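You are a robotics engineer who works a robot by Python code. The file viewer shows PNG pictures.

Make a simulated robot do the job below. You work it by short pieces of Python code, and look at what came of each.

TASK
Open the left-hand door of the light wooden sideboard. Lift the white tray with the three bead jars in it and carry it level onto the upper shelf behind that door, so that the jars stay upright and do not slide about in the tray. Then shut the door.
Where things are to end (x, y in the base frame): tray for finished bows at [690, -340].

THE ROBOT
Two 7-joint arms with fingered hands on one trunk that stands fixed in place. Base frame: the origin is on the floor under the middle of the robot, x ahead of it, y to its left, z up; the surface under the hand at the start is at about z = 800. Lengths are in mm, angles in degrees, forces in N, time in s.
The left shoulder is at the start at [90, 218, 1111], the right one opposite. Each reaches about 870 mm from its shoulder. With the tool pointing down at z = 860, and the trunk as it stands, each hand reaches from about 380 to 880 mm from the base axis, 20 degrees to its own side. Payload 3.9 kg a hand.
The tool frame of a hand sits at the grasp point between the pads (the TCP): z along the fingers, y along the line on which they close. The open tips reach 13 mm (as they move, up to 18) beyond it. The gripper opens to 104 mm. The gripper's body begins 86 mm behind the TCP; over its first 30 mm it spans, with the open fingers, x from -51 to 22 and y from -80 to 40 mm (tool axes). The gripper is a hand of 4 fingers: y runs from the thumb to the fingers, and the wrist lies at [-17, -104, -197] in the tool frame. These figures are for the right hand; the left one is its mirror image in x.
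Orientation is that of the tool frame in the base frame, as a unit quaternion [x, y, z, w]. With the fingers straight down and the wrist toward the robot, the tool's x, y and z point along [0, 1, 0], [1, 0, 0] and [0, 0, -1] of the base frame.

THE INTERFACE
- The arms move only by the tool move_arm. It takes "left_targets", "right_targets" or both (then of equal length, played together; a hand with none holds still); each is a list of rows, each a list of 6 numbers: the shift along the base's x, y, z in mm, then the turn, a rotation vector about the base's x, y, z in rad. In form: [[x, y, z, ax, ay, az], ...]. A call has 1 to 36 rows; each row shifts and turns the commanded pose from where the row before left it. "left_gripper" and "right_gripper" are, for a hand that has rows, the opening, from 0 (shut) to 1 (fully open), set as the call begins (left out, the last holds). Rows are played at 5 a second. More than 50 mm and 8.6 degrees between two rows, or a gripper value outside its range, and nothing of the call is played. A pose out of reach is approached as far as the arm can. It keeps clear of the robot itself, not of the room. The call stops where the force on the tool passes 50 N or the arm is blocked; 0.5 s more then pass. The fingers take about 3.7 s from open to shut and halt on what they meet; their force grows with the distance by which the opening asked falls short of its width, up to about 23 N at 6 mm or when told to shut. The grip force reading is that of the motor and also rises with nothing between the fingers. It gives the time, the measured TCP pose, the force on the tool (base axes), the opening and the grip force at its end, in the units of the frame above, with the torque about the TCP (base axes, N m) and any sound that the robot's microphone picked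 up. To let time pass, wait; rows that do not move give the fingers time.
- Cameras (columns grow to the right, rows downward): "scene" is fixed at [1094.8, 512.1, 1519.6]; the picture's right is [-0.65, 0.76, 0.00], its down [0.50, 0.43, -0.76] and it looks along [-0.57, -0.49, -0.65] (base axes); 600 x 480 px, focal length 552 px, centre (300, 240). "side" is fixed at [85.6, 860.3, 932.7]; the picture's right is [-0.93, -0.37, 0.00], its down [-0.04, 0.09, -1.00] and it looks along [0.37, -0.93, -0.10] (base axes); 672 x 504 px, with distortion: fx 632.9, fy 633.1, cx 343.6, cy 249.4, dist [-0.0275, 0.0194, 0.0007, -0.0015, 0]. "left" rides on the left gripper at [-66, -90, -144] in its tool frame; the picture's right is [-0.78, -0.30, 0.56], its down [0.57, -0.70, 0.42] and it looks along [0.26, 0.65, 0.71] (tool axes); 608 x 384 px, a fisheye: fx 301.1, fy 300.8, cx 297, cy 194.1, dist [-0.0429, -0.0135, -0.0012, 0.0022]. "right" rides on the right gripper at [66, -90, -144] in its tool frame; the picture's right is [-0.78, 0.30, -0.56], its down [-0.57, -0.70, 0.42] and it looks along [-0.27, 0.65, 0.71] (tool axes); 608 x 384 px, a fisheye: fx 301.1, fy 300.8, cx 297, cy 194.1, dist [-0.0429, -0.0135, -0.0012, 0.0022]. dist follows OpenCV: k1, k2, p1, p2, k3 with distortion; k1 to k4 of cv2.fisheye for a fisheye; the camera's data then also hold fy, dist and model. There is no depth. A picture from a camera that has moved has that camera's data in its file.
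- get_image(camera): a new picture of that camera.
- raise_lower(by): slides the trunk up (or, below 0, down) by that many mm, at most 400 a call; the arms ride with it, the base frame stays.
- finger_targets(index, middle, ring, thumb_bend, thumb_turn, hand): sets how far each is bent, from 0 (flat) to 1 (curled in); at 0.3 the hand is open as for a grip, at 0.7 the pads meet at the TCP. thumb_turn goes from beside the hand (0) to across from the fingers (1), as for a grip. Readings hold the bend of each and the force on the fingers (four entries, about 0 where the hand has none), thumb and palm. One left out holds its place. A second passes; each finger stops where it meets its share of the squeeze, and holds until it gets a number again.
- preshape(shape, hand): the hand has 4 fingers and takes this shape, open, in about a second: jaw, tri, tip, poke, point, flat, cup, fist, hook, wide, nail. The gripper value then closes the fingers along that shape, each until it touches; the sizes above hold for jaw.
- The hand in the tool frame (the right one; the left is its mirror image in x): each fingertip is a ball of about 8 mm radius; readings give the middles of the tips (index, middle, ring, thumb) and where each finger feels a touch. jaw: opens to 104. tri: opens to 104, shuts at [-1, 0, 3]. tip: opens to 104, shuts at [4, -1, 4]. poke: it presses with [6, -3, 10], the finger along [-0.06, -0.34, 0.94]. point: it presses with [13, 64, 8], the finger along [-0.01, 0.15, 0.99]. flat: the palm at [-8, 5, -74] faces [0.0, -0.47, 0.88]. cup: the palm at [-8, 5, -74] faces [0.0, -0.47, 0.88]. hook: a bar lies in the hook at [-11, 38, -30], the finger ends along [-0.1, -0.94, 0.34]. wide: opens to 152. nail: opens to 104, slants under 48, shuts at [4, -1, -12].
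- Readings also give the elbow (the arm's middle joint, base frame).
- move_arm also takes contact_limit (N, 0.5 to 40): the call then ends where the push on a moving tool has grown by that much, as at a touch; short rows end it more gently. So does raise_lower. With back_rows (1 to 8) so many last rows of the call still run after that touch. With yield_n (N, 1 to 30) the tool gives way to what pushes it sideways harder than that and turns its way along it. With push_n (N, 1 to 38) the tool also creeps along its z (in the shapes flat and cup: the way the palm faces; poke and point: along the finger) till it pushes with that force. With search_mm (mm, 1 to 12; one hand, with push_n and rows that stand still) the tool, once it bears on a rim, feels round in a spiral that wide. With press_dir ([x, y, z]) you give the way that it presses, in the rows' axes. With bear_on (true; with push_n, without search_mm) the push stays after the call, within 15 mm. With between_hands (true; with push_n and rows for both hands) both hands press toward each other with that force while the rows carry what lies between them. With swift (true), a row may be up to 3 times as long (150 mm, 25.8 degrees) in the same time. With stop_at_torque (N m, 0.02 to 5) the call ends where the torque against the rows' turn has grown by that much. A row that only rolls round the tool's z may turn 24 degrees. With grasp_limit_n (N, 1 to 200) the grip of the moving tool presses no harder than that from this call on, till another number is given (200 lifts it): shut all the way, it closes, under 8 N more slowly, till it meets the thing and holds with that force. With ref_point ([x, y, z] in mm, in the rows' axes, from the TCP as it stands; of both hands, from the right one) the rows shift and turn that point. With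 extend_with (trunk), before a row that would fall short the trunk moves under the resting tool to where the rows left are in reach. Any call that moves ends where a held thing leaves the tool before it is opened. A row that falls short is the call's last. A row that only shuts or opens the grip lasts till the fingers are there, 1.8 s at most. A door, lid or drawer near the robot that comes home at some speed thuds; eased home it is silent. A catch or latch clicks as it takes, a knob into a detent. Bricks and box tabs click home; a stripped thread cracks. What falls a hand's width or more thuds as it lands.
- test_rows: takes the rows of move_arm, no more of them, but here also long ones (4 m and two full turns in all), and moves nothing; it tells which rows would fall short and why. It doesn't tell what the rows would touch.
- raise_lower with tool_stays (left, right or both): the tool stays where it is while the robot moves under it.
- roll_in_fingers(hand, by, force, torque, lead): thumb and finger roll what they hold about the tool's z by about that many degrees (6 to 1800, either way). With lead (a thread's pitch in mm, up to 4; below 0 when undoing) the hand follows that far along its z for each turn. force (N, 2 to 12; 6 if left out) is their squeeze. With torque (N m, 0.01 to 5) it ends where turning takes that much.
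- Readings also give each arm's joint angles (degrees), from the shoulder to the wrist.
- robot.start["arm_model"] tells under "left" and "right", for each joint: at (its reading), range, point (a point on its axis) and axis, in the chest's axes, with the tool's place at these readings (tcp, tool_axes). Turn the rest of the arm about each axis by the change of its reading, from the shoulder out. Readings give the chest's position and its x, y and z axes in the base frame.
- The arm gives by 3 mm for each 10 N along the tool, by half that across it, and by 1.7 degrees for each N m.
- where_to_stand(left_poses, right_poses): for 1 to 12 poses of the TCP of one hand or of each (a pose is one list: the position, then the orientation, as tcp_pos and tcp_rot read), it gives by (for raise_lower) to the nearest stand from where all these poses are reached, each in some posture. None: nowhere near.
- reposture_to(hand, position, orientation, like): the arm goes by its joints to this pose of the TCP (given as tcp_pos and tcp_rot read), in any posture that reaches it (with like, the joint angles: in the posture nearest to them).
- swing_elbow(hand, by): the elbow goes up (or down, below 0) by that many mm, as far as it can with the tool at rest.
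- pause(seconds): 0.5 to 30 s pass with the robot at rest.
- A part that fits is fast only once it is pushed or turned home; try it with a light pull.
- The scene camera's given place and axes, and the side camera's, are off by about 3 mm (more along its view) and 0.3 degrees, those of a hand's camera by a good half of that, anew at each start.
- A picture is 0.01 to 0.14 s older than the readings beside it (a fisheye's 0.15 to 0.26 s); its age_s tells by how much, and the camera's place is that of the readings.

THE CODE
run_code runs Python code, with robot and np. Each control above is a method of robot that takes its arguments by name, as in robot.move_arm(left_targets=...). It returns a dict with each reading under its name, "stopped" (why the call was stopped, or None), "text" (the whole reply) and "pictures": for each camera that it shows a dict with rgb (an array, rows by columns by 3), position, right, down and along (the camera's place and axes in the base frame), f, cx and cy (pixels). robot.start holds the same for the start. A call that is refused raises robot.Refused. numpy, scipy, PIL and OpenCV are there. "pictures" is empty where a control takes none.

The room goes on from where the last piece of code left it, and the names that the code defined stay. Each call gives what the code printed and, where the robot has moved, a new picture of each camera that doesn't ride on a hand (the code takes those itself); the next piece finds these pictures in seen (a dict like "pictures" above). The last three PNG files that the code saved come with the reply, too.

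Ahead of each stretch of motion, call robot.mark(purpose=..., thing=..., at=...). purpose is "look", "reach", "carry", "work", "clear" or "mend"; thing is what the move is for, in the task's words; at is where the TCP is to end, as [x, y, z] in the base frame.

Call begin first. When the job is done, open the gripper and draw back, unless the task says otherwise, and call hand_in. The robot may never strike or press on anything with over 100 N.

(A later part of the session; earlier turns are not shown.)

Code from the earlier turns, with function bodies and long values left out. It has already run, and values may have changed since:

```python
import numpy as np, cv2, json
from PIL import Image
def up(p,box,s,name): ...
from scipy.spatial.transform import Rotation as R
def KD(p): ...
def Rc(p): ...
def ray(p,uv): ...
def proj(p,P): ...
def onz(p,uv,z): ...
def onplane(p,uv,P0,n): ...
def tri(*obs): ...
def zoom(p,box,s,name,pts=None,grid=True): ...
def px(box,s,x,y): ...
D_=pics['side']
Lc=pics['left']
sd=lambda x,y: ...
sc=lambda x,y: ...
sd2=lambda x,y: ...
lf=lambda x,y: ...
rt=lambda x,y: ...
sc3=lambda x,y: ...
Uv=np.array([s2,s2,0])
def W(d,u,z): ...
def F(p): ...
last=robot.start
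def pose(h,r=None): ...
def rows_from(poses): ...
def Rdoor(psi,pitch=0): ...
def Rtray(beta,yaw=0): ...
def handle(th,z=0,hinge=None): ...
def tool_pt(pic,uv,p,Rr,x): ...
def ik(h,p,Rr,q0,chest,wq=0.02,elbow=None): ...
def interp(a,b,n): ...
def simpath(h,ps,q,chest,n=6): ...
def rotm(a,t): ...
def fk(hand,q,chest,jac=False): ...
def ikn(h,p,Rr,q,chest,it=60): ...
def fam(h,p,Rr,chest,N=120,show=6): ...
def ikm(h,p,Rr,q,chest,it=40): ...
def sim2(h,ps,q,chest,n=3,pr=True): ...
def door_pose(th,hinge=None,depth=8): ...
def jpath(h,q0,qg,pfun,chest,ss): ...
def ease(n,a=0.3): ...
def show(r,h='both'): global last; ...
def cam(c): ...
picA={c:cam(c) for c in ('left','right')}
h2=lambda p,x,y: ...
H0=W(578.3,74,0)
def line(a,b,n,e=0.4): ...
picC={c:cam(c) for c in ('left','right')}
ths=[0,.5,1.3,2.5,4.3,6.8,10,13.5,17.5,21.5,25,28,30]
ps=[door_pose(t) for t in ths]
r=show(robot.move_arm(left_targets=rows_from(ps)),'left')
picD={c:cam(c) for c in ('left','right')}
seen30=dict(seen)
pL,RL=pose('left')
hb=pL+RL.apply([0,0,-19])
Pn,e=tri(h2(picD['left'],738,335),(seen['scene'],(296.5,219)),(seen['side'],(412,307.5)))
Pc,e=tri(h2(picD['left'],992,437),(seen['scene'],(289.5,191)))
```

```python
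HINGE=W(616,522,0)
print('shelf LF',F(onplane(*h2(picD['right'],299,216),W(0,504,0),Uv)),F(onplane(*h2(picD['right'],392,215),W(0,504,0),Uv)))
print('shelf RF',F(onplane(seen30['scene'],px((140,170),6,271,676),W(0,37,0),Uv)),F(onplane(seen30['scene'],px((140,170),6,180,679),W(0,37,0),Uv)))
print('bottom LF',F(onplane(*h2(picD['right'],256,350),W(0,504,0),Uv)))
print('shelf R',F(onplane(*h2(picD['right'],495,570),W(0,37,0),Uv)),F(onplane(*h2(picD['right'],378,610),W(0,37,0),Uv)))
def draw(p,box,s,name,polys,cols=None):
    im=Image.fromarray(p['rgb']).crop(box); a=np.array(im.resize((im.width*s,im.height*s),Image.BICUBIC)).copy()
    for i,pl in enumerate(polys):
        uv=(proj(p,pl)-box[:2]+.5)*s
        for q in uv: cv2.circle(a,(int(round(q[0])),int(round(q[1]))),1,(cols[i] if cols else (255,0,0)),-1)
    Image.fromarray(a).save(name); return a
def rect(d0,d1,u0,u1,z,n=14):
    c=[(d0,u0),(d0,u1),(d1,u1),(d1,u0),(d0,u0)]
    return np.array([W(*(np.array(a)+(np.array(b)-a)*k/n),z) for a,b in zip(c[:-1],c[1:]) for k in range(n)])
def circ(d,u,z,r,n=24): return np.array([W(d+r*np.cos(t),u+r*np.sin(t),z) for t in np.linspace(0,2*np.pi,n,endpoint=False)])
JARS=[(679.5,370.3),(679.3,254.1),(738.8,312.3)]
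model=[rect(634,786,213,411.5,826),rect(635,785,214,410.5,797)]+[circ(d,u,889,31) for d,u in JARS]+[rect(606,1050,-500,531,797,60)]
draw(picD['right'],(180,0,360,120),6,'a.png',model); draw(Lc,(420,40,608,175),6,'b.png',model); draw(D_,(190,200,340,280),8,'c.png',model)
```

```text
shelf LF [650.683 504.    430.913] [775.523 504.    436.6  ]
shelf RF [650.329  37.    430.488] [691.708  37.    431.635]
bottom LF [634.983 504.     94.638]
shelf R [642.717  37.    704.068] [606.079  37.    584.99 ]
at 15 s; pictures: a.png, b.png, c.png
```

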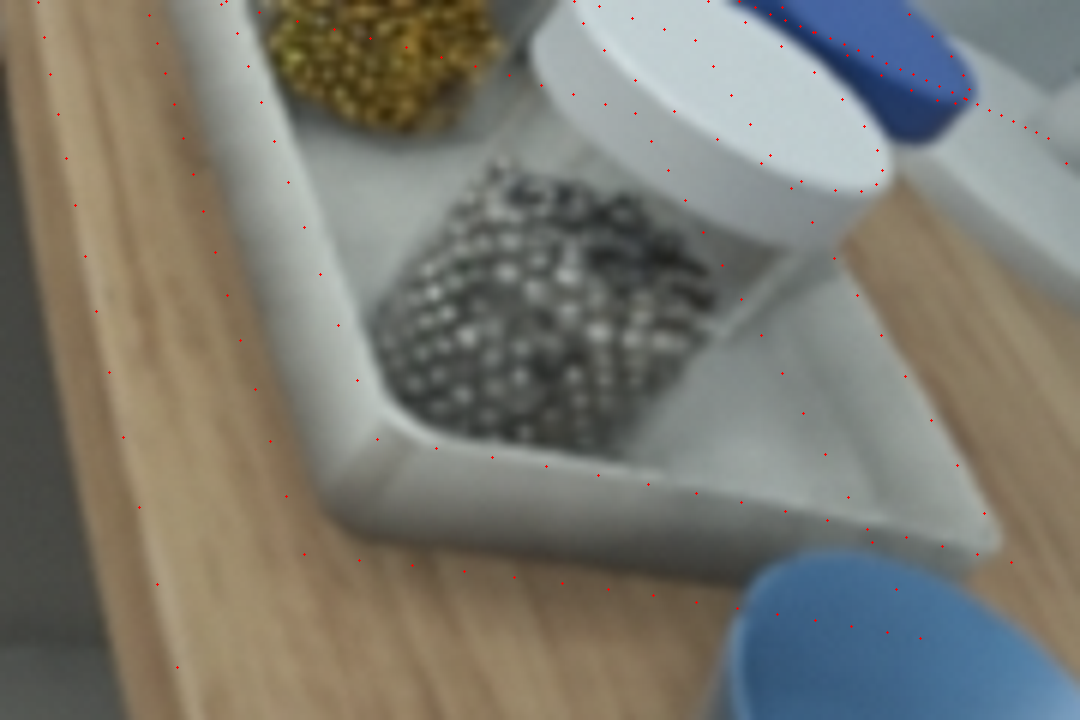

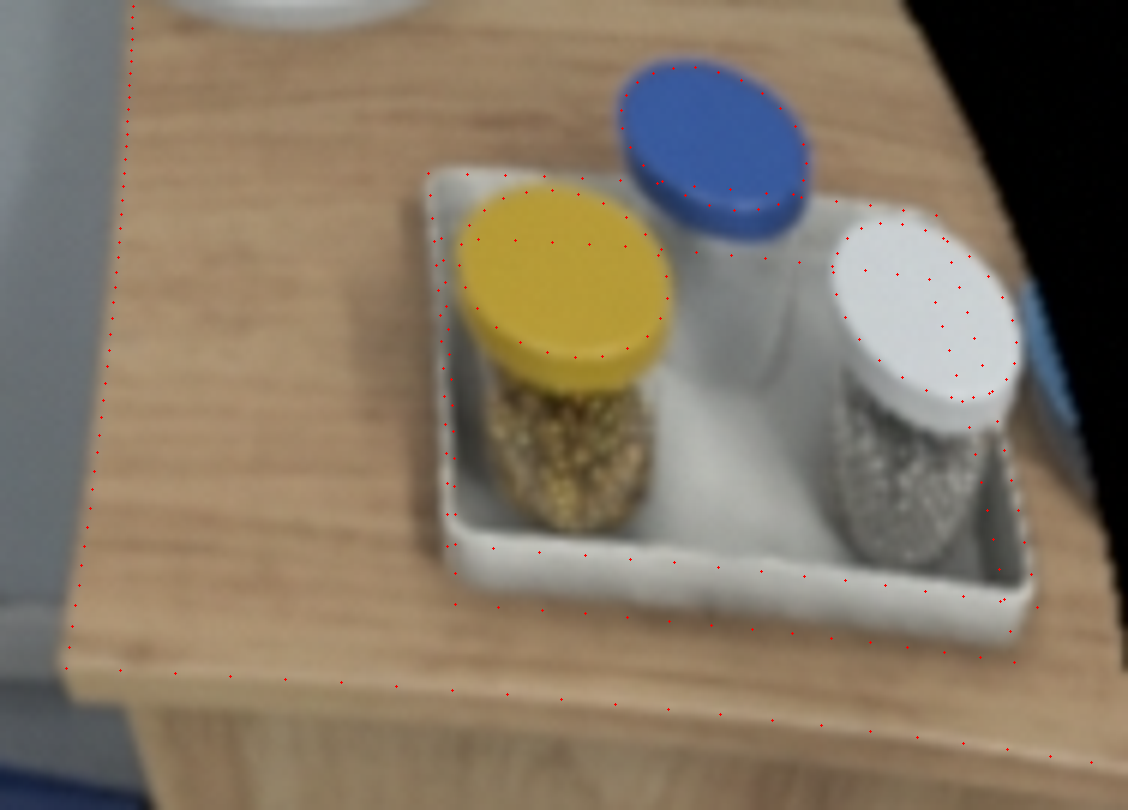

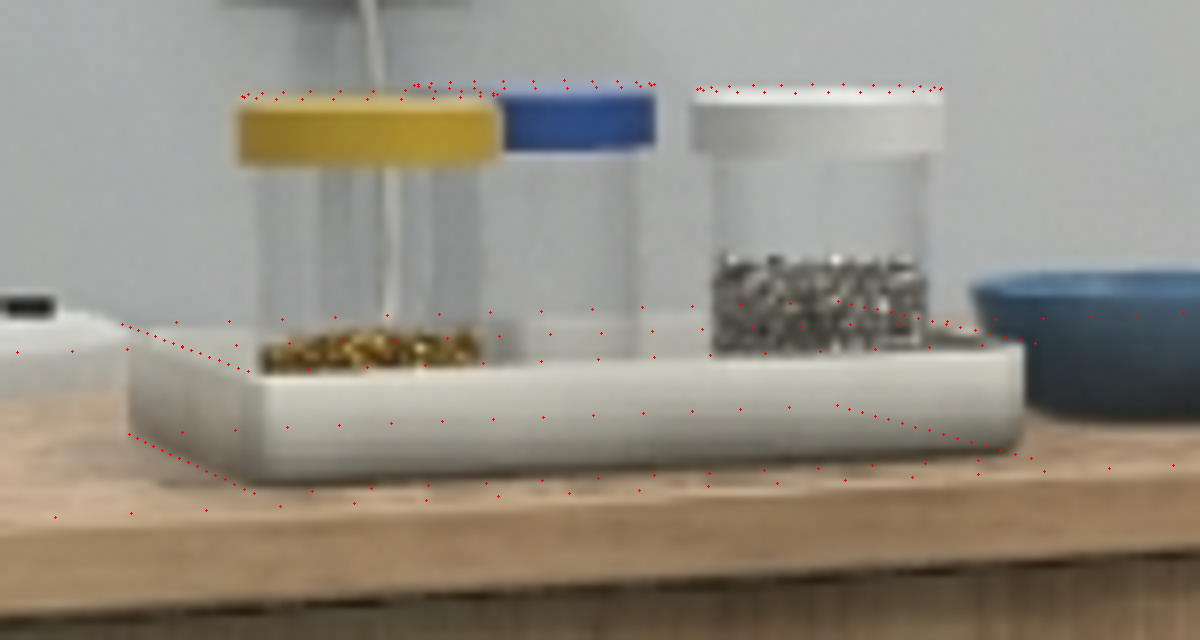

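```python
ch=np.array(last['chest position']); BETA=38
def carry_wps(yaw,uo,do):
    return [(W(595,319,862),Rtray(BETA)),(W(626,319,805),Rtray(BETA)),(W(530,(319+uo)/2,825),Rtray(BETA,yaw/2)),(W(do,uo,815),Rtray(BETA,yaw)),(W(do,uo,680),Rtray(BETA,yaw)),(W(do+20,270,550),Rtray(BETA,yaw/2)),(W(470,255,470),Rtray(BETA,0)),(W(650,255,440),Rtray(BETA))]
for yaw,uo,do in ((0,290,420),(0,200,420),(15,290,400)):
    for qs in ([43,-7,-5,88,-55,-88,46],[129,48,-137,108,61,-77,131]):
        print(yaw,uo,do,qs); sim2('right',carry_wps(yaw,uo,do),qs,ch)
    rp=[pose('right'),(W(550,170,870),line(pose('right'),carry_wps(0,0,0)[0],2)[1][1])]+carry_wps(yaw,uo,do)
    lp=[pose('left'),door_pose(60,depth=18),door_pose(85,depth=18)]; lp+=[lp[-1]]*(len(rp)-len(lp))
    print(robot.test_rows(right_targets=rows_from(rp),left_targets=rows_from(lp))['text'].split('\n')[0])
```

```text
0 290 420 [43, -7, -5, 88, -55, -88, 46]
   [ 646. -195.  862.] q [ 40.   2. -19.  96. -53. -95.  52.] mg 20 err 0 elb [ 281. -198.  717.] wr [491. -63. 953.]
   [ 668. -217.  805.] q [ 35.   7. -21.  92. -50. -90.  60.] mg 25 err 0 elb [ 266. -227.  703.] wr [513. -85. 896.]
   [ 590. -159.  825.] q [ 30.  -3. -27. 103. -61. -97.  53.] mg 18 err 0 elb [ 235. -182.  683.] wr [434. -28. 916.]
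   [502. -92. 815.] q [  19.  -12.  -40.  108.  -76. -103.   52.] mg 11 err 0 elb [ 179. -138.  666.] wr [346.  40. 906.]
   [502. -92. 680.] q [  5.  -5. -44. 101. -76. -95.  73.] mg 18 err 0 elb [ 116. -177.  640.] wr [346.  40. 771.]
   [ 502. -120.  550.] q [ -0.   3. -44.  88. -73. -88.  93.] mg 26 err 0 elb [  90. -216.  633.] wr [346.  12. 641.]
   [ 513. -152.  470.] q [  2.   7. -45.  76. -70. -84. 107.] mg 30 err 0 elb [ 102. -236.  635.] wr [357. -20. 561.]
   [ 640. -279.  440.] q [ 20.  16. -41.  53. -55. -68. 116.] mg 39 err 0 elb [ 197. -278.  666.] wr [ 484. -147.  531.]
0 290 420 [129, 48, -137, 108, 61, -77, 131]
   [ 646. -195.  862.] q [ 115.   55. -116.  115.   45.  -99.  128.] mg 16 err 0 elb [ 315. -338. 1083.] wr [491. -63. 953.]
   [ 668. -217.  805.] q [ 102.   55. -112.  109.   35.  -98.  128.] mg 17 err 0 elb [ 332. -354. 1029.] wr [513. -85. 896.]
   [ 590. -159.  825.] q [ 121.   48. -123.  124.   54. -103.  142.] mg 12 err 0 elb [ 319. -300. 1106.] wr [434. -28. 916.]
   [502. -92. 815.] q [ 139.   30. -124.  132.   80.  -98.  159.] mg 12 err 0 elb [ 283. -188. 1167.] wr [346.  40. 906.]
   [502. -92. 680.] q [ 115.   20. -126.  123.   67. -106.  170.] mg 2 err 0 elb [ 359. -176. 1049.] wr [346.  40. 771.]
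   [ 502. -120.  550.] q [  78.   24. -123.  107.   35. -118.  163.] mg -3 err 0 elb [ 370. -251.  872.] wr [346.  12. 641.]
   [ 513. -152.  470.] q [  42.   28.  -98.   86.   -9. -112.  137.] mg 3 err 0 elb [ 275. -312.  729.] wr [357. -20. 561.]
   [ 640. -279.  440.] q [ 31.  27. -68.  58. -30. -78. 125.] mg 37 err 0 elb [ 237. -317.  701.] wr [ 484. -147.  531.]
every row is in reach
0 200 420 [43, -7, -5, 88, -55, -88, 46]
   [ 646. -195.  862.] q [ 40.   2. -19.  96. -53. -95.  52.] mg 20 err 0 elb [ 281. -198.  717.] wr [491. -63. 953.]
   [ 668. -217.  805.] q [ 35.   7. -21.  92. -50. -90.  60.] mg 25 err 0 elb [ 266. -227.  703.] wr [513. -85. 896.]
   [ 558. -191.  825.] q [ 23.  -2. -26. 112. -63. -96.  49.] mg 19 err 0 elb [ 208. -193.  667.] wr [403. -59. 916.]
   [ 438. -156.  815.] q [  4.  -9. -43. 127. -82. -98.  45.] mg 14 err 0 elb [ 111. -160.  642.] wr [283. -24. 906.]
   [ 438. -156.  680.] q [-12.   2. -45. 118. -81. -89.  71.] mg 25 err 0 elb [  30. -210.  635.] wr [283. -24. 771.]
   [ 502. -120.  550.] q [ -0.   2. -44.  88. -74. -88.  93.] mg 25 err 0 elb [  89. -214.  633.] wr [346.  12. 641.]
   [ 513. -152.  470.] q [  2.   7. -45.  76. -70. -84. 107.] mg 30 err 0 elb [ 102. -236.  635.] wr [357. -20. 561.]
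   [ 640. -279.  440.] q [ 20.  16. -41.  53. -55. -68. 116.] mg 39 err 0 elb [ 197. -278.  666.] wr [ 484. -147.  531.]
0 200 420 [129, 48, -137, 108, 61, -77, 131]
   [ 646. -195.  862.] q [ 115.   55. -116.  115.   45.  -99.  128.] mg 16 err 0 elb [ 315. -338. 1083.] wr [491. -63. 953.]
   [ 668. -217.  805.] q [ 102.   55. -112.  109.   35.  -98.  128.] mg 17 err 0 elb [ 332. -354. 1029.] wr [513. -85. 896.]
   [ 558. -191.  825.] q [ 121.   56. -124.  133.   50. -105.  143.] mg 10 err 0 elb [ 302. -338. 1105.] wr [403. -59. 916.]
   [ 438. -156.  815.] q [ 143.   40. -127.  150.   77. -101.  167.] mg -6 err 0 elb [ 262. -238. 1185.] wr [283. -24. 906.]
   [ 438. -156.  680.] q [ 109.   32. -128.  140.   59. -116.  178.] mg -6 err 0 elb [ 366. -242. 1034.] wr [283. -24. 771.]
   [ 502. -120.  550.] q [  78.   25. -122.  107.   35. -118.  162.] mg -3 err 0 elb [ 370. -253.  869.] wr [346.  12. 641.]
   [ 513. -152.  470.] q [  42.   28.  -98.   86.   -9. -112.  137.] mg 3 err 0 elb [ 274. -312.  728.] wr [357. -20. 561.]
   [ 640. -279.  440.] q [ 30.  27. -68.  58. -31. -78. 125.] mg 37 err 0 elb [ 236. -317.  700.] wr [ 484. -147.  531.]
every row is in reach
15 290 400 [43, -7, -5, 88, -55, -88, 46]
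   [ 646. -195.  862.] q [ 40.   2. -19.  96. -53. -95.  52.] mg 20 err 0 elb [ 281. -198.  717.] wr [491. -63. 953.]
   [ 668. -217.  805.] q [ 35.   7. -21.  92. -50. -90.  60.] mg 25 err 0 elb [ 266. -227.  703.] wr [513. -85. 896.]
   [ 590. -159.  825.] q [ 27.   2. -28. 109. -55. -94.  50.] mg 21 err 0 elb [ 228. -204.  676.] wr [419. -49. 916.]
   [488. -78. 815.] q [ 14.  -6. -46. 120. -68. -97.  47.] mg 17 err 0 elb [ 157. -167.  651.] wr [303.   9. 906.]
   [488. -78. 680.] q [ -0.   4. -50. 112. -70. -86.  69.] mg 27 err 0 elb [  89. -220.  633.] wr [303.   9. 771.]
   [ 488. -106.  550.] q [ -3.   7. -48.  93. -73. -84.  92.] mg 30 err 0 elb [  72. -235.  633.] wr [316.   4. 641.]
   [ 513. -152.  470.] q [  2.   7. -45.  76. -70. -84. 107.] mg 30 err 0 elb [ 102. -236.  635.] wr [357. -20. 561.]
   [ 640. -279.  440.] q [ 20.  16. -41.  53. -55. -68. 116.] mg 39 err 0 elb [ 197. -278.  666.] wr [ 484. -147.  531.]
15 290 400 [129, 48, -137, 108, 61, -77, 131]
   [ 646. -195.  862.] q [ 115.   55. -116.  115.   45.  -99.  128.] mg 16 err 0 elb [ 315. -338. 1083.] wr [491. -63. 953.]
   [ 668. -217.  805.] q [ 102.   55. -112.  109.   35.  -98.  128.] mg 17 err 0 elb [ 332. -354. 1029.] wr [513. -85. 896.]
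   [ 590. -159.  825.] q [ 113.   56. -117.  128.   40. -103.  135.] mg 12 err 0 elb [ 316. -344. 1075.] wr [419. -49. 916.]
   [488. -78. 815.] q [ 132.   40. -122.  142.   59. -102.  155.] mg 2 err 0 elb [ 300. -245. 1149.] wr [303.   9. 906.]
   [488. -78. 680.] q [ 106.   29. -126.  131.   42. -112.  163.] mg 3 err 0 elb [ 371. -231. 1017.] wr [303.   9. 771.]
   [ 488. -106.  550.] q [  71.   28. -119.  109.   19. -120.  154.] mg -5 err 0 elb [ 357. -279.  841.] wr [316.   4. 641.]
   [ 513. -152.  470.] q [  33.   27.  -87.   83.  -22. -109.  129.] mg 6 err 0 elb [ 239. -313.  700.] wr [357. -20. 561.]
   [ 640. -279.  440.] q [ 27.  24. -60.  56. -38. -75. 122.] mg 40 err 0 elb [ 223. -307.  688.] wr [ 484. -147.  531.]
every row is in reach
at 15 s; pictures: scene, side
```

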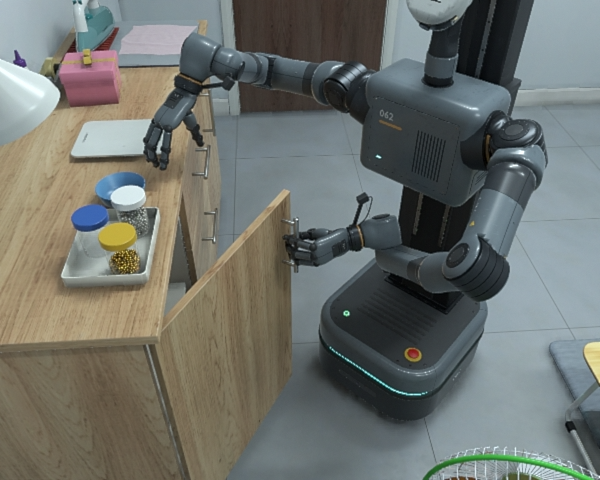

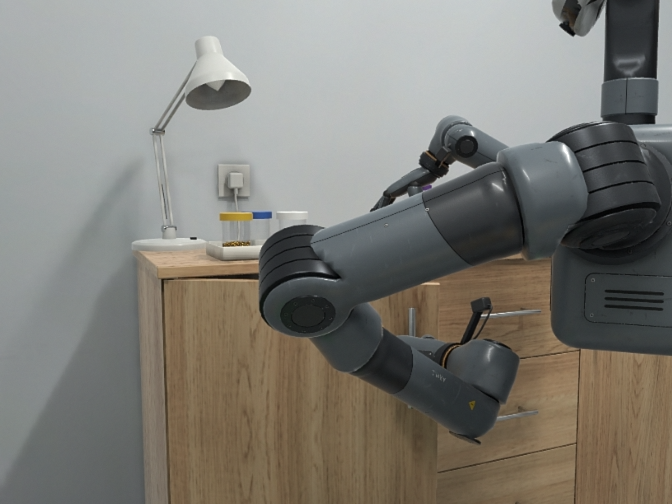

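```python
from scipy.interpolate import CubicSpline
def bez(Ps,s):
    Ps=[np.array(p,float) for p in Ps]
    while len(Ps)>1: Ps=[a+(b-a)*s for a,b in zip(Ps[:-1],Ps[1:])]
    return Ps[0]
N=22; ss=ease(N,.3)
cmdL=(np.array([368.788,-152.181,670.611]),door_pose(30)[1])
lp=[door_pose(31.7+(85-31.7)*s,depth=18) for s in ss]; lp[0]=pose('left')
hover=(W(612,315,848),Rtray(BETA))
a=pose('right'); rv=(hover[1]*a[1].inv()).as_rotvec()
rp=[(bez([a[0],W(545,110,860),W(520,300,865),hover[0]],s),R.from_rotvec(rv*s)*a[1]) for s in ss]
t=robot.test_rows(right_targets=rows_from(rp),left_targets=rows_from(lp))['text']; print(t)
for p,Rr in rp[::3]: print(F(p).round(),F(p+Rr.apply([12,60,3])).round())
if t.startswith('every'):
    show(robot.move_arm(right_targets=rows_from(rp),left_targets=rows_from(lp),right_gripper=0.42))
    print(lp[-1][0],hover[0])
    picE={c:cam(c) for c in ('left','right')}
    zoom(picE['left'],(0,0,608,384),2,'a.png');draw(picE['right'],(0,0,608,384),2,'b.png',model)
```

```text
every row is in reach
left fingertips at the last pose, as now bent (base frame): [[494.0, 226.0, 674.0], [492.0, 231.0, 657.0], [495.0, 238.0, 638.0], [486.0, 229.0, 667.0]]
right fingertips at the last pose, as now bent (base frame): [[699.0, -236.0, 882.0], [684.0, -253.0, 882.0], [665.0, -268.0, 885.0], [624.0, -177.0, 811.0]]
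[604.  38. 847.] [638.  89. 844.]
[594.  52. 849.] [630. 102. 848.]
[572.  96. 854.] [613. 141. 858.]
[556. 157. 858.] [602. 195. 869.]
[551. 218. 859.] [601. 250. 877.]
[562. 271. 857.] [612. 295. 882.]
[587. 305. 853.] [637. 322. 884.]
[610. 315. 848.] [659. 327. 883.]
t 20.7 stopped: None
left pos [491.6 229.3 668. ] duz [185.5 509.8 668. ] F [2.2, -2.6, 0.2] T [0.01, 0.05, -0.06] w 0.0 gf 23.5
   q [74.2, 89.5, -121.0, 99.7, -119.7, -49.2, -74.6] elb [192.5, 489.3, 971.8] ff [4.2, 0.0, 0.0, 0.0, 1.7, 0.1] tips [[-7.4, 3.1, 4.4], [11.0, 2.0, 2.3], [29.5, 3.9, -1.9], [1.0, -3.6, 1.1]] bend [0.71, 0.72, 0.71, 0.71, 1.0]
right pos [ 657.5 -211.   848.3] duz [614.1 315.7 848.3] F [0.7, -0.2, 0.1] T [0.01, 0.01, -0.03] w 43.0 gf 0.0
   q [60.6, 46.3, -58.4, 105.0, -0.4, -111.8, 90.7] elb [327.3, -367.5, 857.5] ff [0.0, 0.0, 0.1, 0.0, 0.0, 0.0] tips [[9.2, 28.7, 4.0], [-11.1, 30.2, 3.8], [-32.2, 30.5, 1.0], [-0.1, -29.3, 2.6]] bend [0.53, 0.53, 0.53, 0.53, 1.0]
   left_touch [[-8.6, 7.0, -22.4], None, None, [-0.5, -3.7, -20.4]]
   left joints allow a turn about the tool's z of [140.0, -40.0]
   right joints allow a turn about the tool's z of [70.0, -280.0]
   chest [-0.1, -0.5, 923.7]
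[488.2   232.827 668.874] [ 655.488 -210.011  848.   ]
at 21 s; pictures: scene, side, a.png, b.png
```

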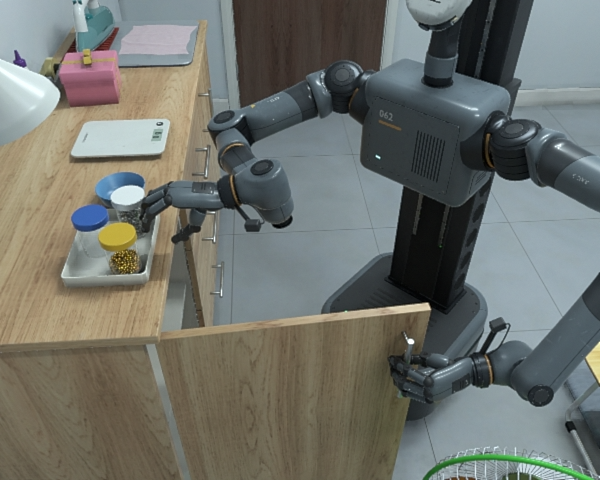

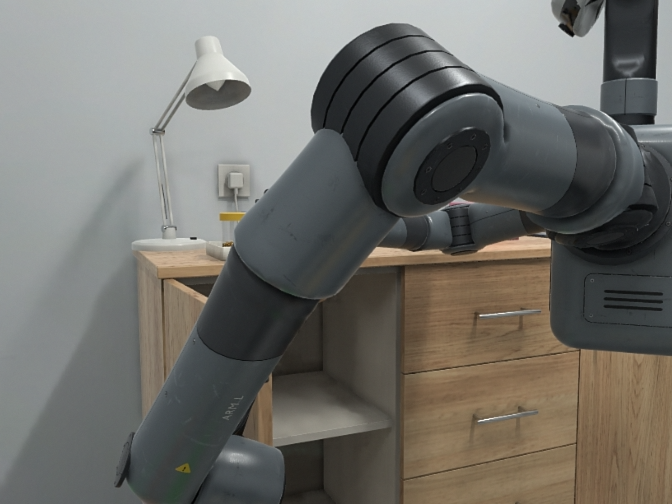

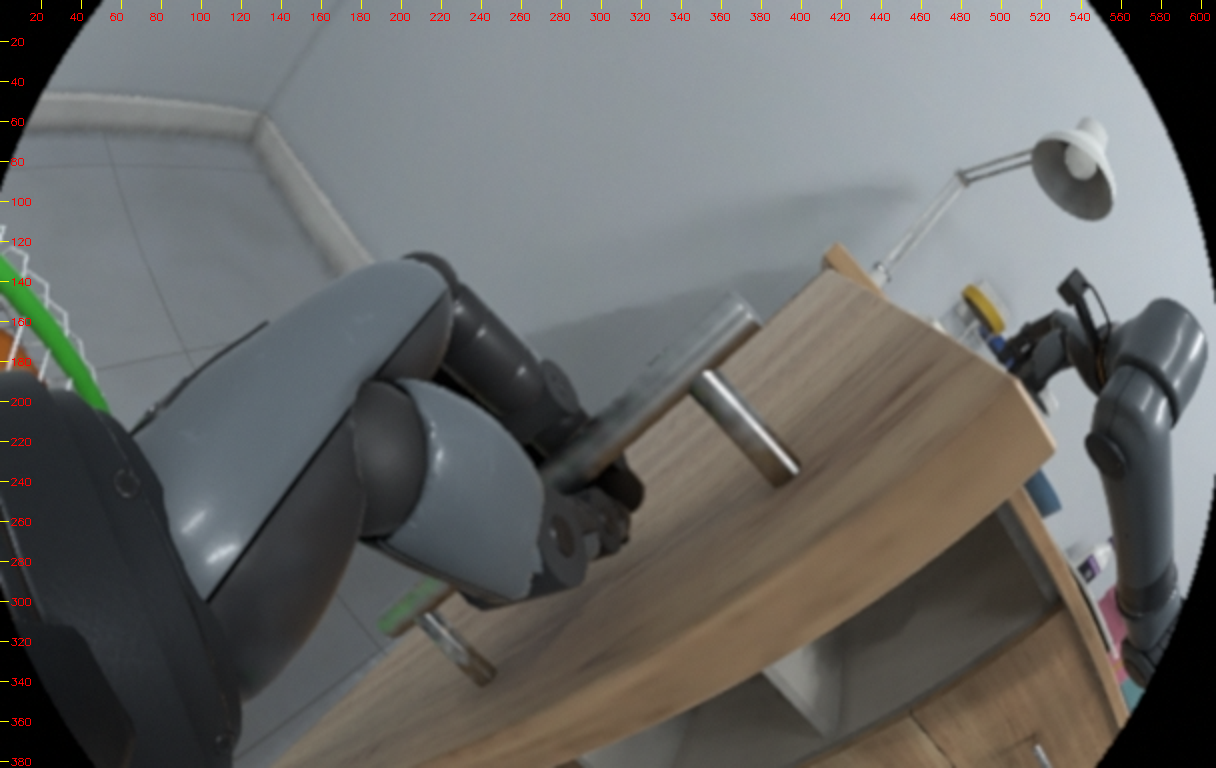

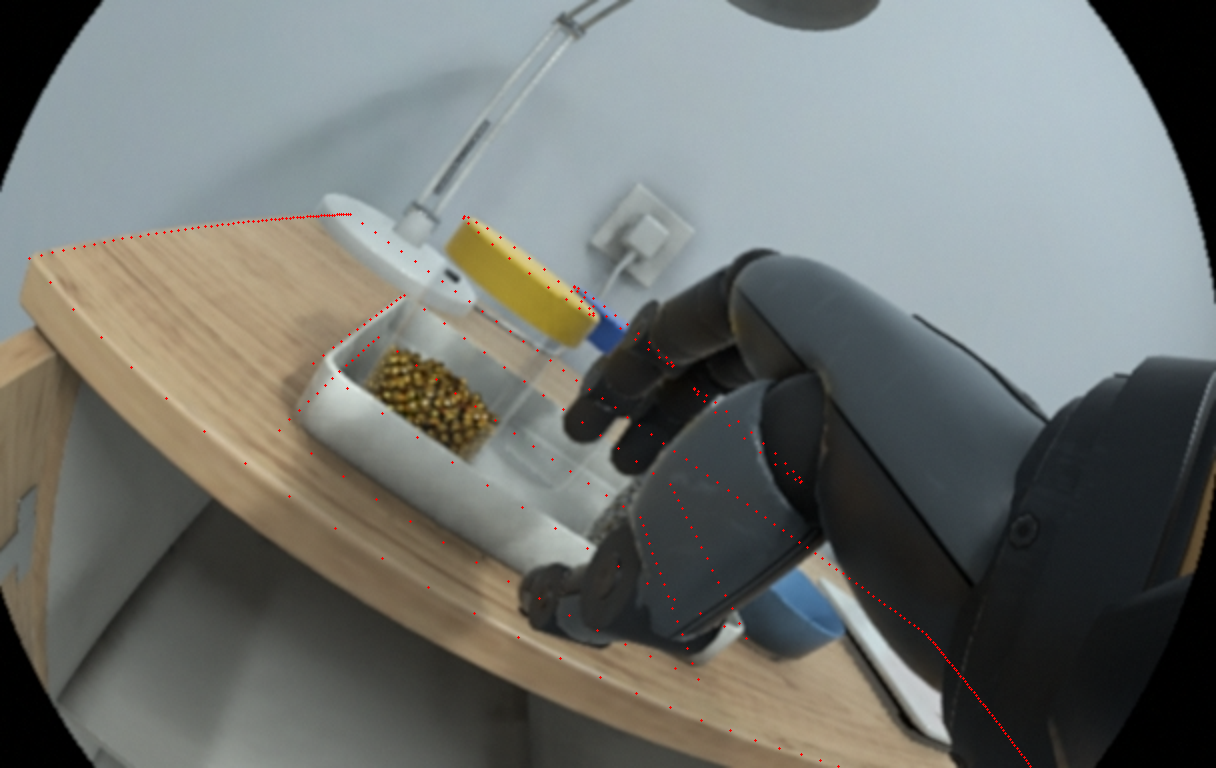

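```python
robot.mark(purpose='reach',thing='white tray with the three bead jars',at=[float(v) for v in W(627,315,806)])
show(robot.swing_elbow(hand='right',by=-130),'right')
show(robot.finger_targets(hand='right',thumb_bend=0.74),'right')
picF={c:cam(c) for c in ('scene','right')}
draw(picF['right'],(130,90,400,330),4,'a.png',model); zoom(picF['scene'],(100,160,260,280),7,'b.png')
```

```text
t 22.2 stopped: None
right pos [ 657.8 -211.   847.9] duz [614.3 315.9 847.9] F [0.7, -1.0, -0.3] T [0.02, 0.03, 0.0] w 43.0 gf 0.1
   q [41.0, 14.3, -26.4, 96.3, -40.8, -99.1, 59.8] elb [296.1, -254.5, 728.4] ff [0.0, 0.0, 0.0, 0.0, 0.1, 0.0] tips [[8.1, 30.4, 3.6], [-11.1, 30.2, 3.8], [-32.2, 30.5, 1.0], [-0.1, -29.3, 2.6]] bend [0.53, 0.53, 0.53, 0.53, 1.0]
   left_touch [[-7.9, 6.9, -22.4], None, None, [0.1, -4.0, -20.1]]
   chest [0.8, -0.8, 924.2]
t 23.1 stopped: None
right pos [ 657.9 -210.6  848.3] duz [614.1 316.3 848.3] F [-0.1, 1.2, -0.8] T [0.01, 0.02, -0.01] w 17.3 gf 0.0
   q [41.0, 14.4, -26.5, 96.3, -40.8, -99.1, 59.9] elb [289.7, -252.9, 730.8] ff [0.0, 0.0, 0.0, 0.0, 0.0, 0.0] tips [[8.1, 30.4, 3.6], [-11.1, 30.2, 3.8], [-32.2, 30.5, 1.0], [5.4, -1.3, 0.6]] bend [0.53, 0.53, 0.53, 0.75, 1.0]
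   left_mean force [2.28, -2.59, 0.26]
   left_touch [[-7.9, 7.3, -21.6], None, None, [0.5, -3.6, -19.8]]
   right_mean force [0.0, 0.13, 0.06]
   chest [0.8, -0.6, 924.2]
at 23 s; pictures: scene, side, a.png, b.png
```

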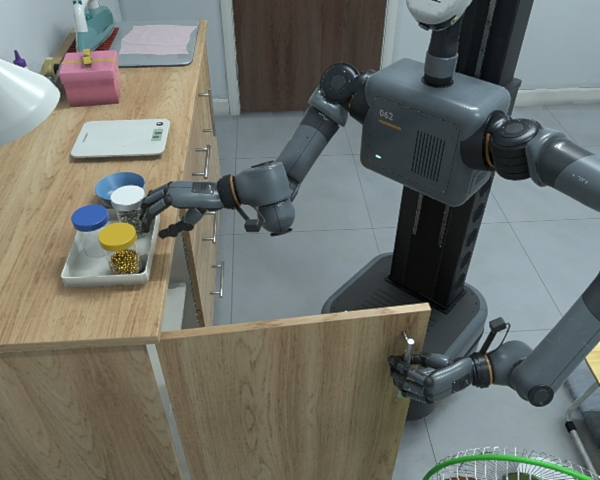

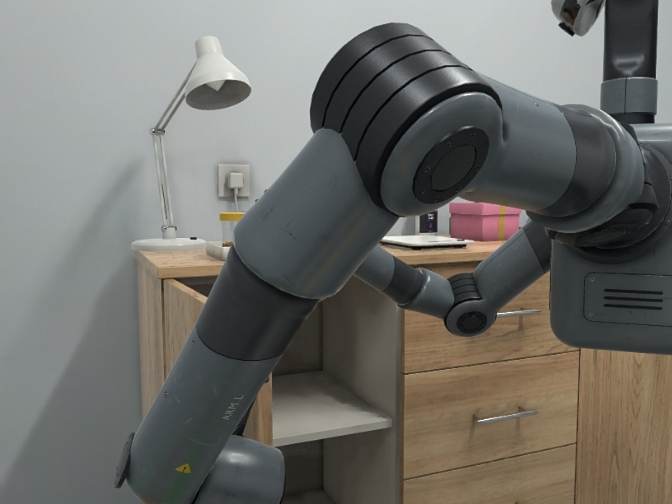

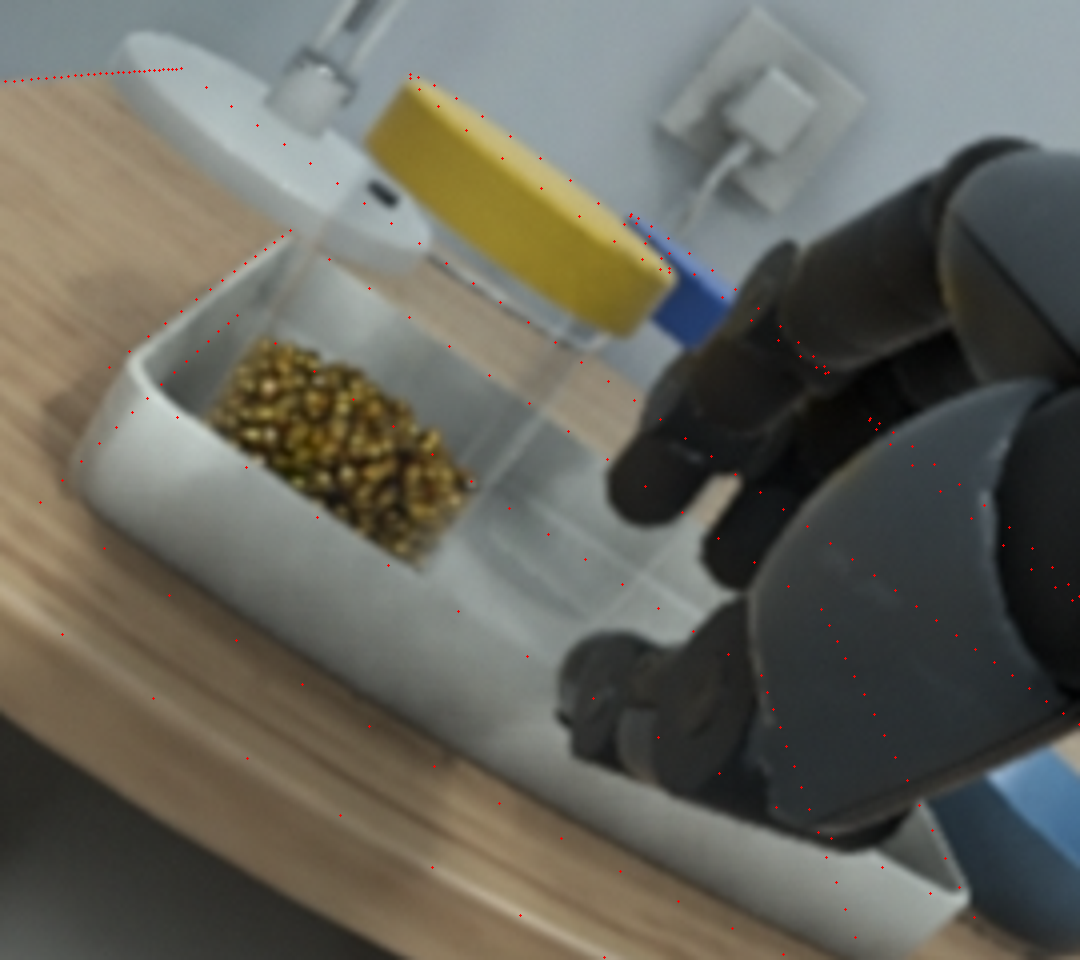

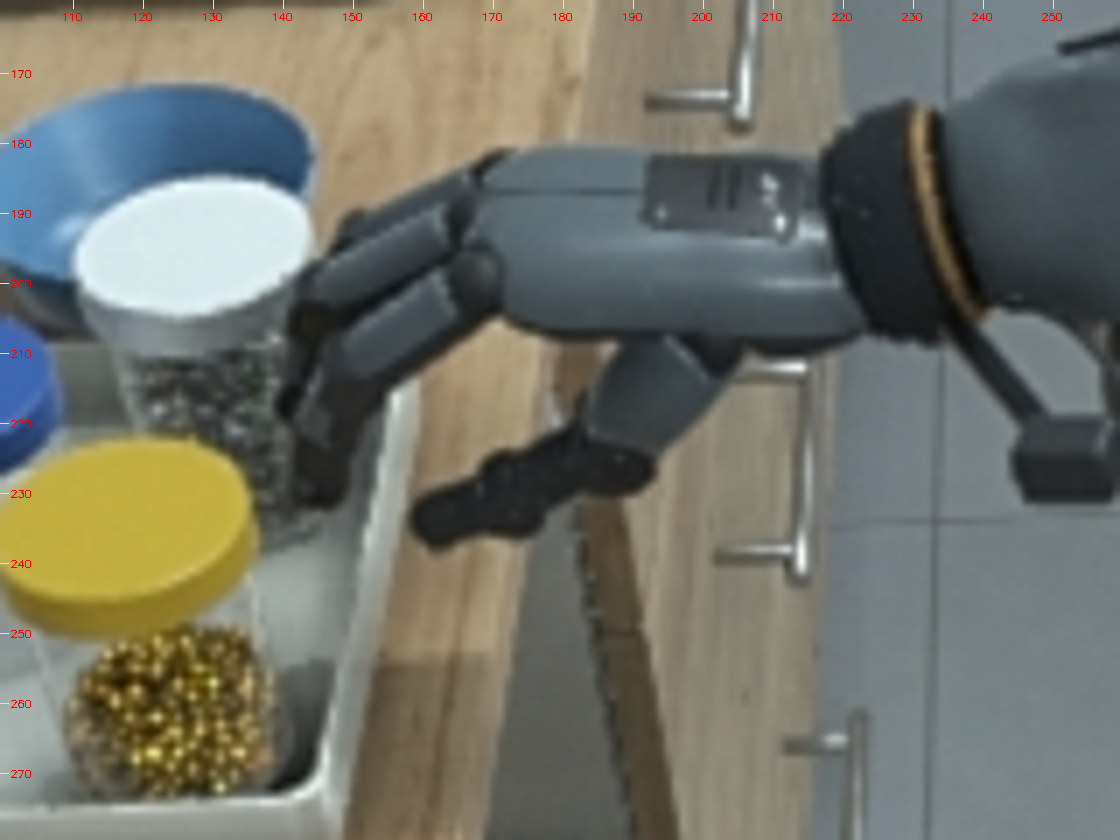

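```python
def fitline(obs):
    A=[];b=[]
    for p,uv in obs:
        o,d=ray(p,uv); o=F(o); d=F(d); n=np.array([d[2],-d[0]]); n/=np.linalg.norm(n); A.append(n); b.append(n@o[[0,2]])
    A=np.array(A);b=np.array(b); x=np.linalg.lstsq(A,b,rcond=None)[0]; return x,(A@x-b).round(1)
f4=lambda x,y:(picF['right'],px((130,90),4,x,y)); d6=lambda x,y:(picD['right'],px((180,0),6,x,y)); l6=lambda x,y:(Lc,px((420,40),6,x,y))
print('rim inner top',fitline([f4(247,453),f4(388,552),d6(345,285),d6(372,355),d6(262,40),l6(580,532),l6(900,567),h2(picA['left'],1015,95),sc(665,540),sd(690,215)]))
print('top front edge',fitline([f4(62,638),f4(340,818),f4(520,915),d6(100,380),d6(150,585),l6(400,685),sc(755,740),sd(600,292)]))
print('wall bottom',fitline([f4(240,615),f4(480,775),d6(250,300),d6(300,430),l6(700,612),sd(600,273)]))
print('left wall outer top',F(onz(*f4(210,287),827)),' right',F(onz(*d6(600,468),827)))
print('lids',F(tri(f4(540,178),d6(733,70) if 0 else lf(1028,165),rt(425,110))[0]))
zoom(seen['side'],(260,340,410,504),6,'a.png')
print('shelf',fitline([(seen['side'],(330,428.5)),(seen['side'],(390,420)),h2(picD['right'],299,216),h2(picD['right'],330,440),(seen30['scene'],px((140,170),6,271,676))]))
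print(F(tri((seen['side'],(391,420)),(seen30['scene'],px((140,170),6,271,676)))[0]))
```

```text
rim inner top (array([638.305, 826.669]), array([-0.3, -0.5, -0.3, -0. ,  0.6,  2.2,  1.6,  0.1, -3. , -0.8]))
top front edge (array([606.443, 795.199]), array([ 0.7,  0.8,  1.2, -1.3, -0.6,  1. , -0.6, -1.7]))
wall bottom (array([638.819, 798.902]), array([ 0.6, -0.8, -0.3,  1.4, -0.9,  0. ]))
left wall outer top [697.416 411.512 827.   ]  right [677.501 213.736 827.   ]
lids [679.42  369.903 889.454]
shelf (array([649.746, 428.397]), array([ 1.3, -1.2,  1.6, -2.6,  1. ]))
[650.872  36.428 427.394]
at 23 s; pictures: a.png
```

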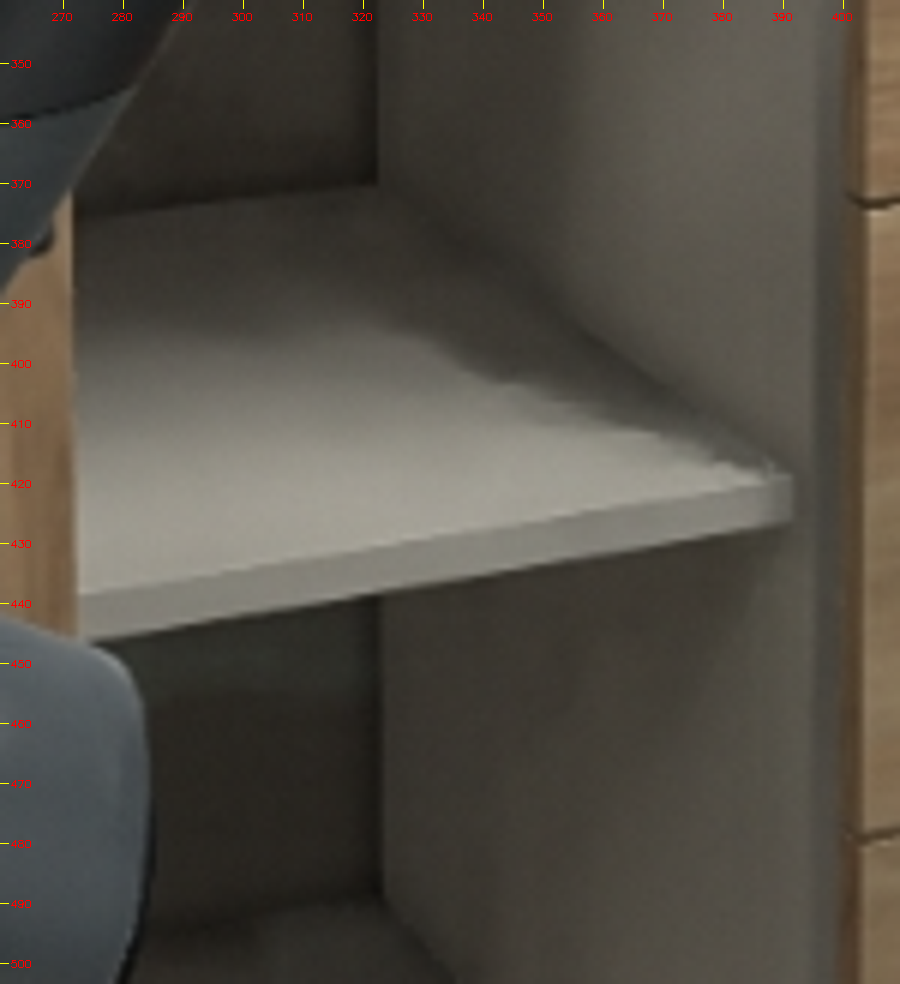

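```python
RG=Rtray(BETA)*R.from_rotvec([0,np.radians(4),0])
a=pose('right'); rv=(RG*a[1].inv()).as_rotvec()
rp=[(bez([a[0],W(632,315,850),W(634,315,836)],s),R.from_rotvec(rv*s)*a[1]) for s in ease(6,.4)]
show(robot.move_arm(right_targets=rows_from(rp),right_gripper=0.17),'right')
def tipsW(h='right'):
    p,Rr=pose(h); return np.array([F(p+Rr.apply(t)) for t in last[h+'_fingertips']]).round(1)
print(tipsW(), np.degrees(F((pose('right')[1]*RG.inv()).as_rotvec())))
picG={c:cam(c) for c in ('scene','right')}
model=[rect(635.3,785.3,212.5,412.5,826.6),rect(635.3,785.3,212.5,412.5,796.6)]+[circ(d,u,889,31) for d,u in JARS]
draw(picG['right'],(130,70,400,310),4,'a.png',model); zoom(picG['scene'],(80,160,240,290),7,'b.png')
```

```text
t 24.8 stopped: None
right pos [ 671.  -225.3  834.1] duz [633.8 315.2 834.1] F [-0.6, -0.4, -1.0] T [-0.01, -0.01, -0.02] w 17.3 gf 0.0
   q [37.9, 16.0, -24.6, 97.1, -39.1, -93.2, 62.4] elb [282.2, -265.1, 720.5] ff [0.0, 0.1, 0.0, 0.0, 0.0, 0.0] tips [[7.7, 16.3, 4.1], [-11.1, 17.5, 4.0], [-32.0, 17.3, 1.9], [-0.4, -17.7, 2.4]] bend [0.64, 0.63, 0.63, 0.64, 1.0]
   left_touch [[-8.2, 7.0, -22.4], None, None, [-0.4, -4.2, -19.6]]
   right joints allow a turn about the tool's z of [80.0, -280.0]
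   chest [0.8, -0.6, 924.2]
[[648.8 323.1 841.3]
 [650.5 304.3 841.1]
 [649.9 283.3 841.5]
 [621.3 314.9 821.3]] [-0.058  0.038 -0.158]
at 25 s; pictures: scene, side, a.png, b.png
```

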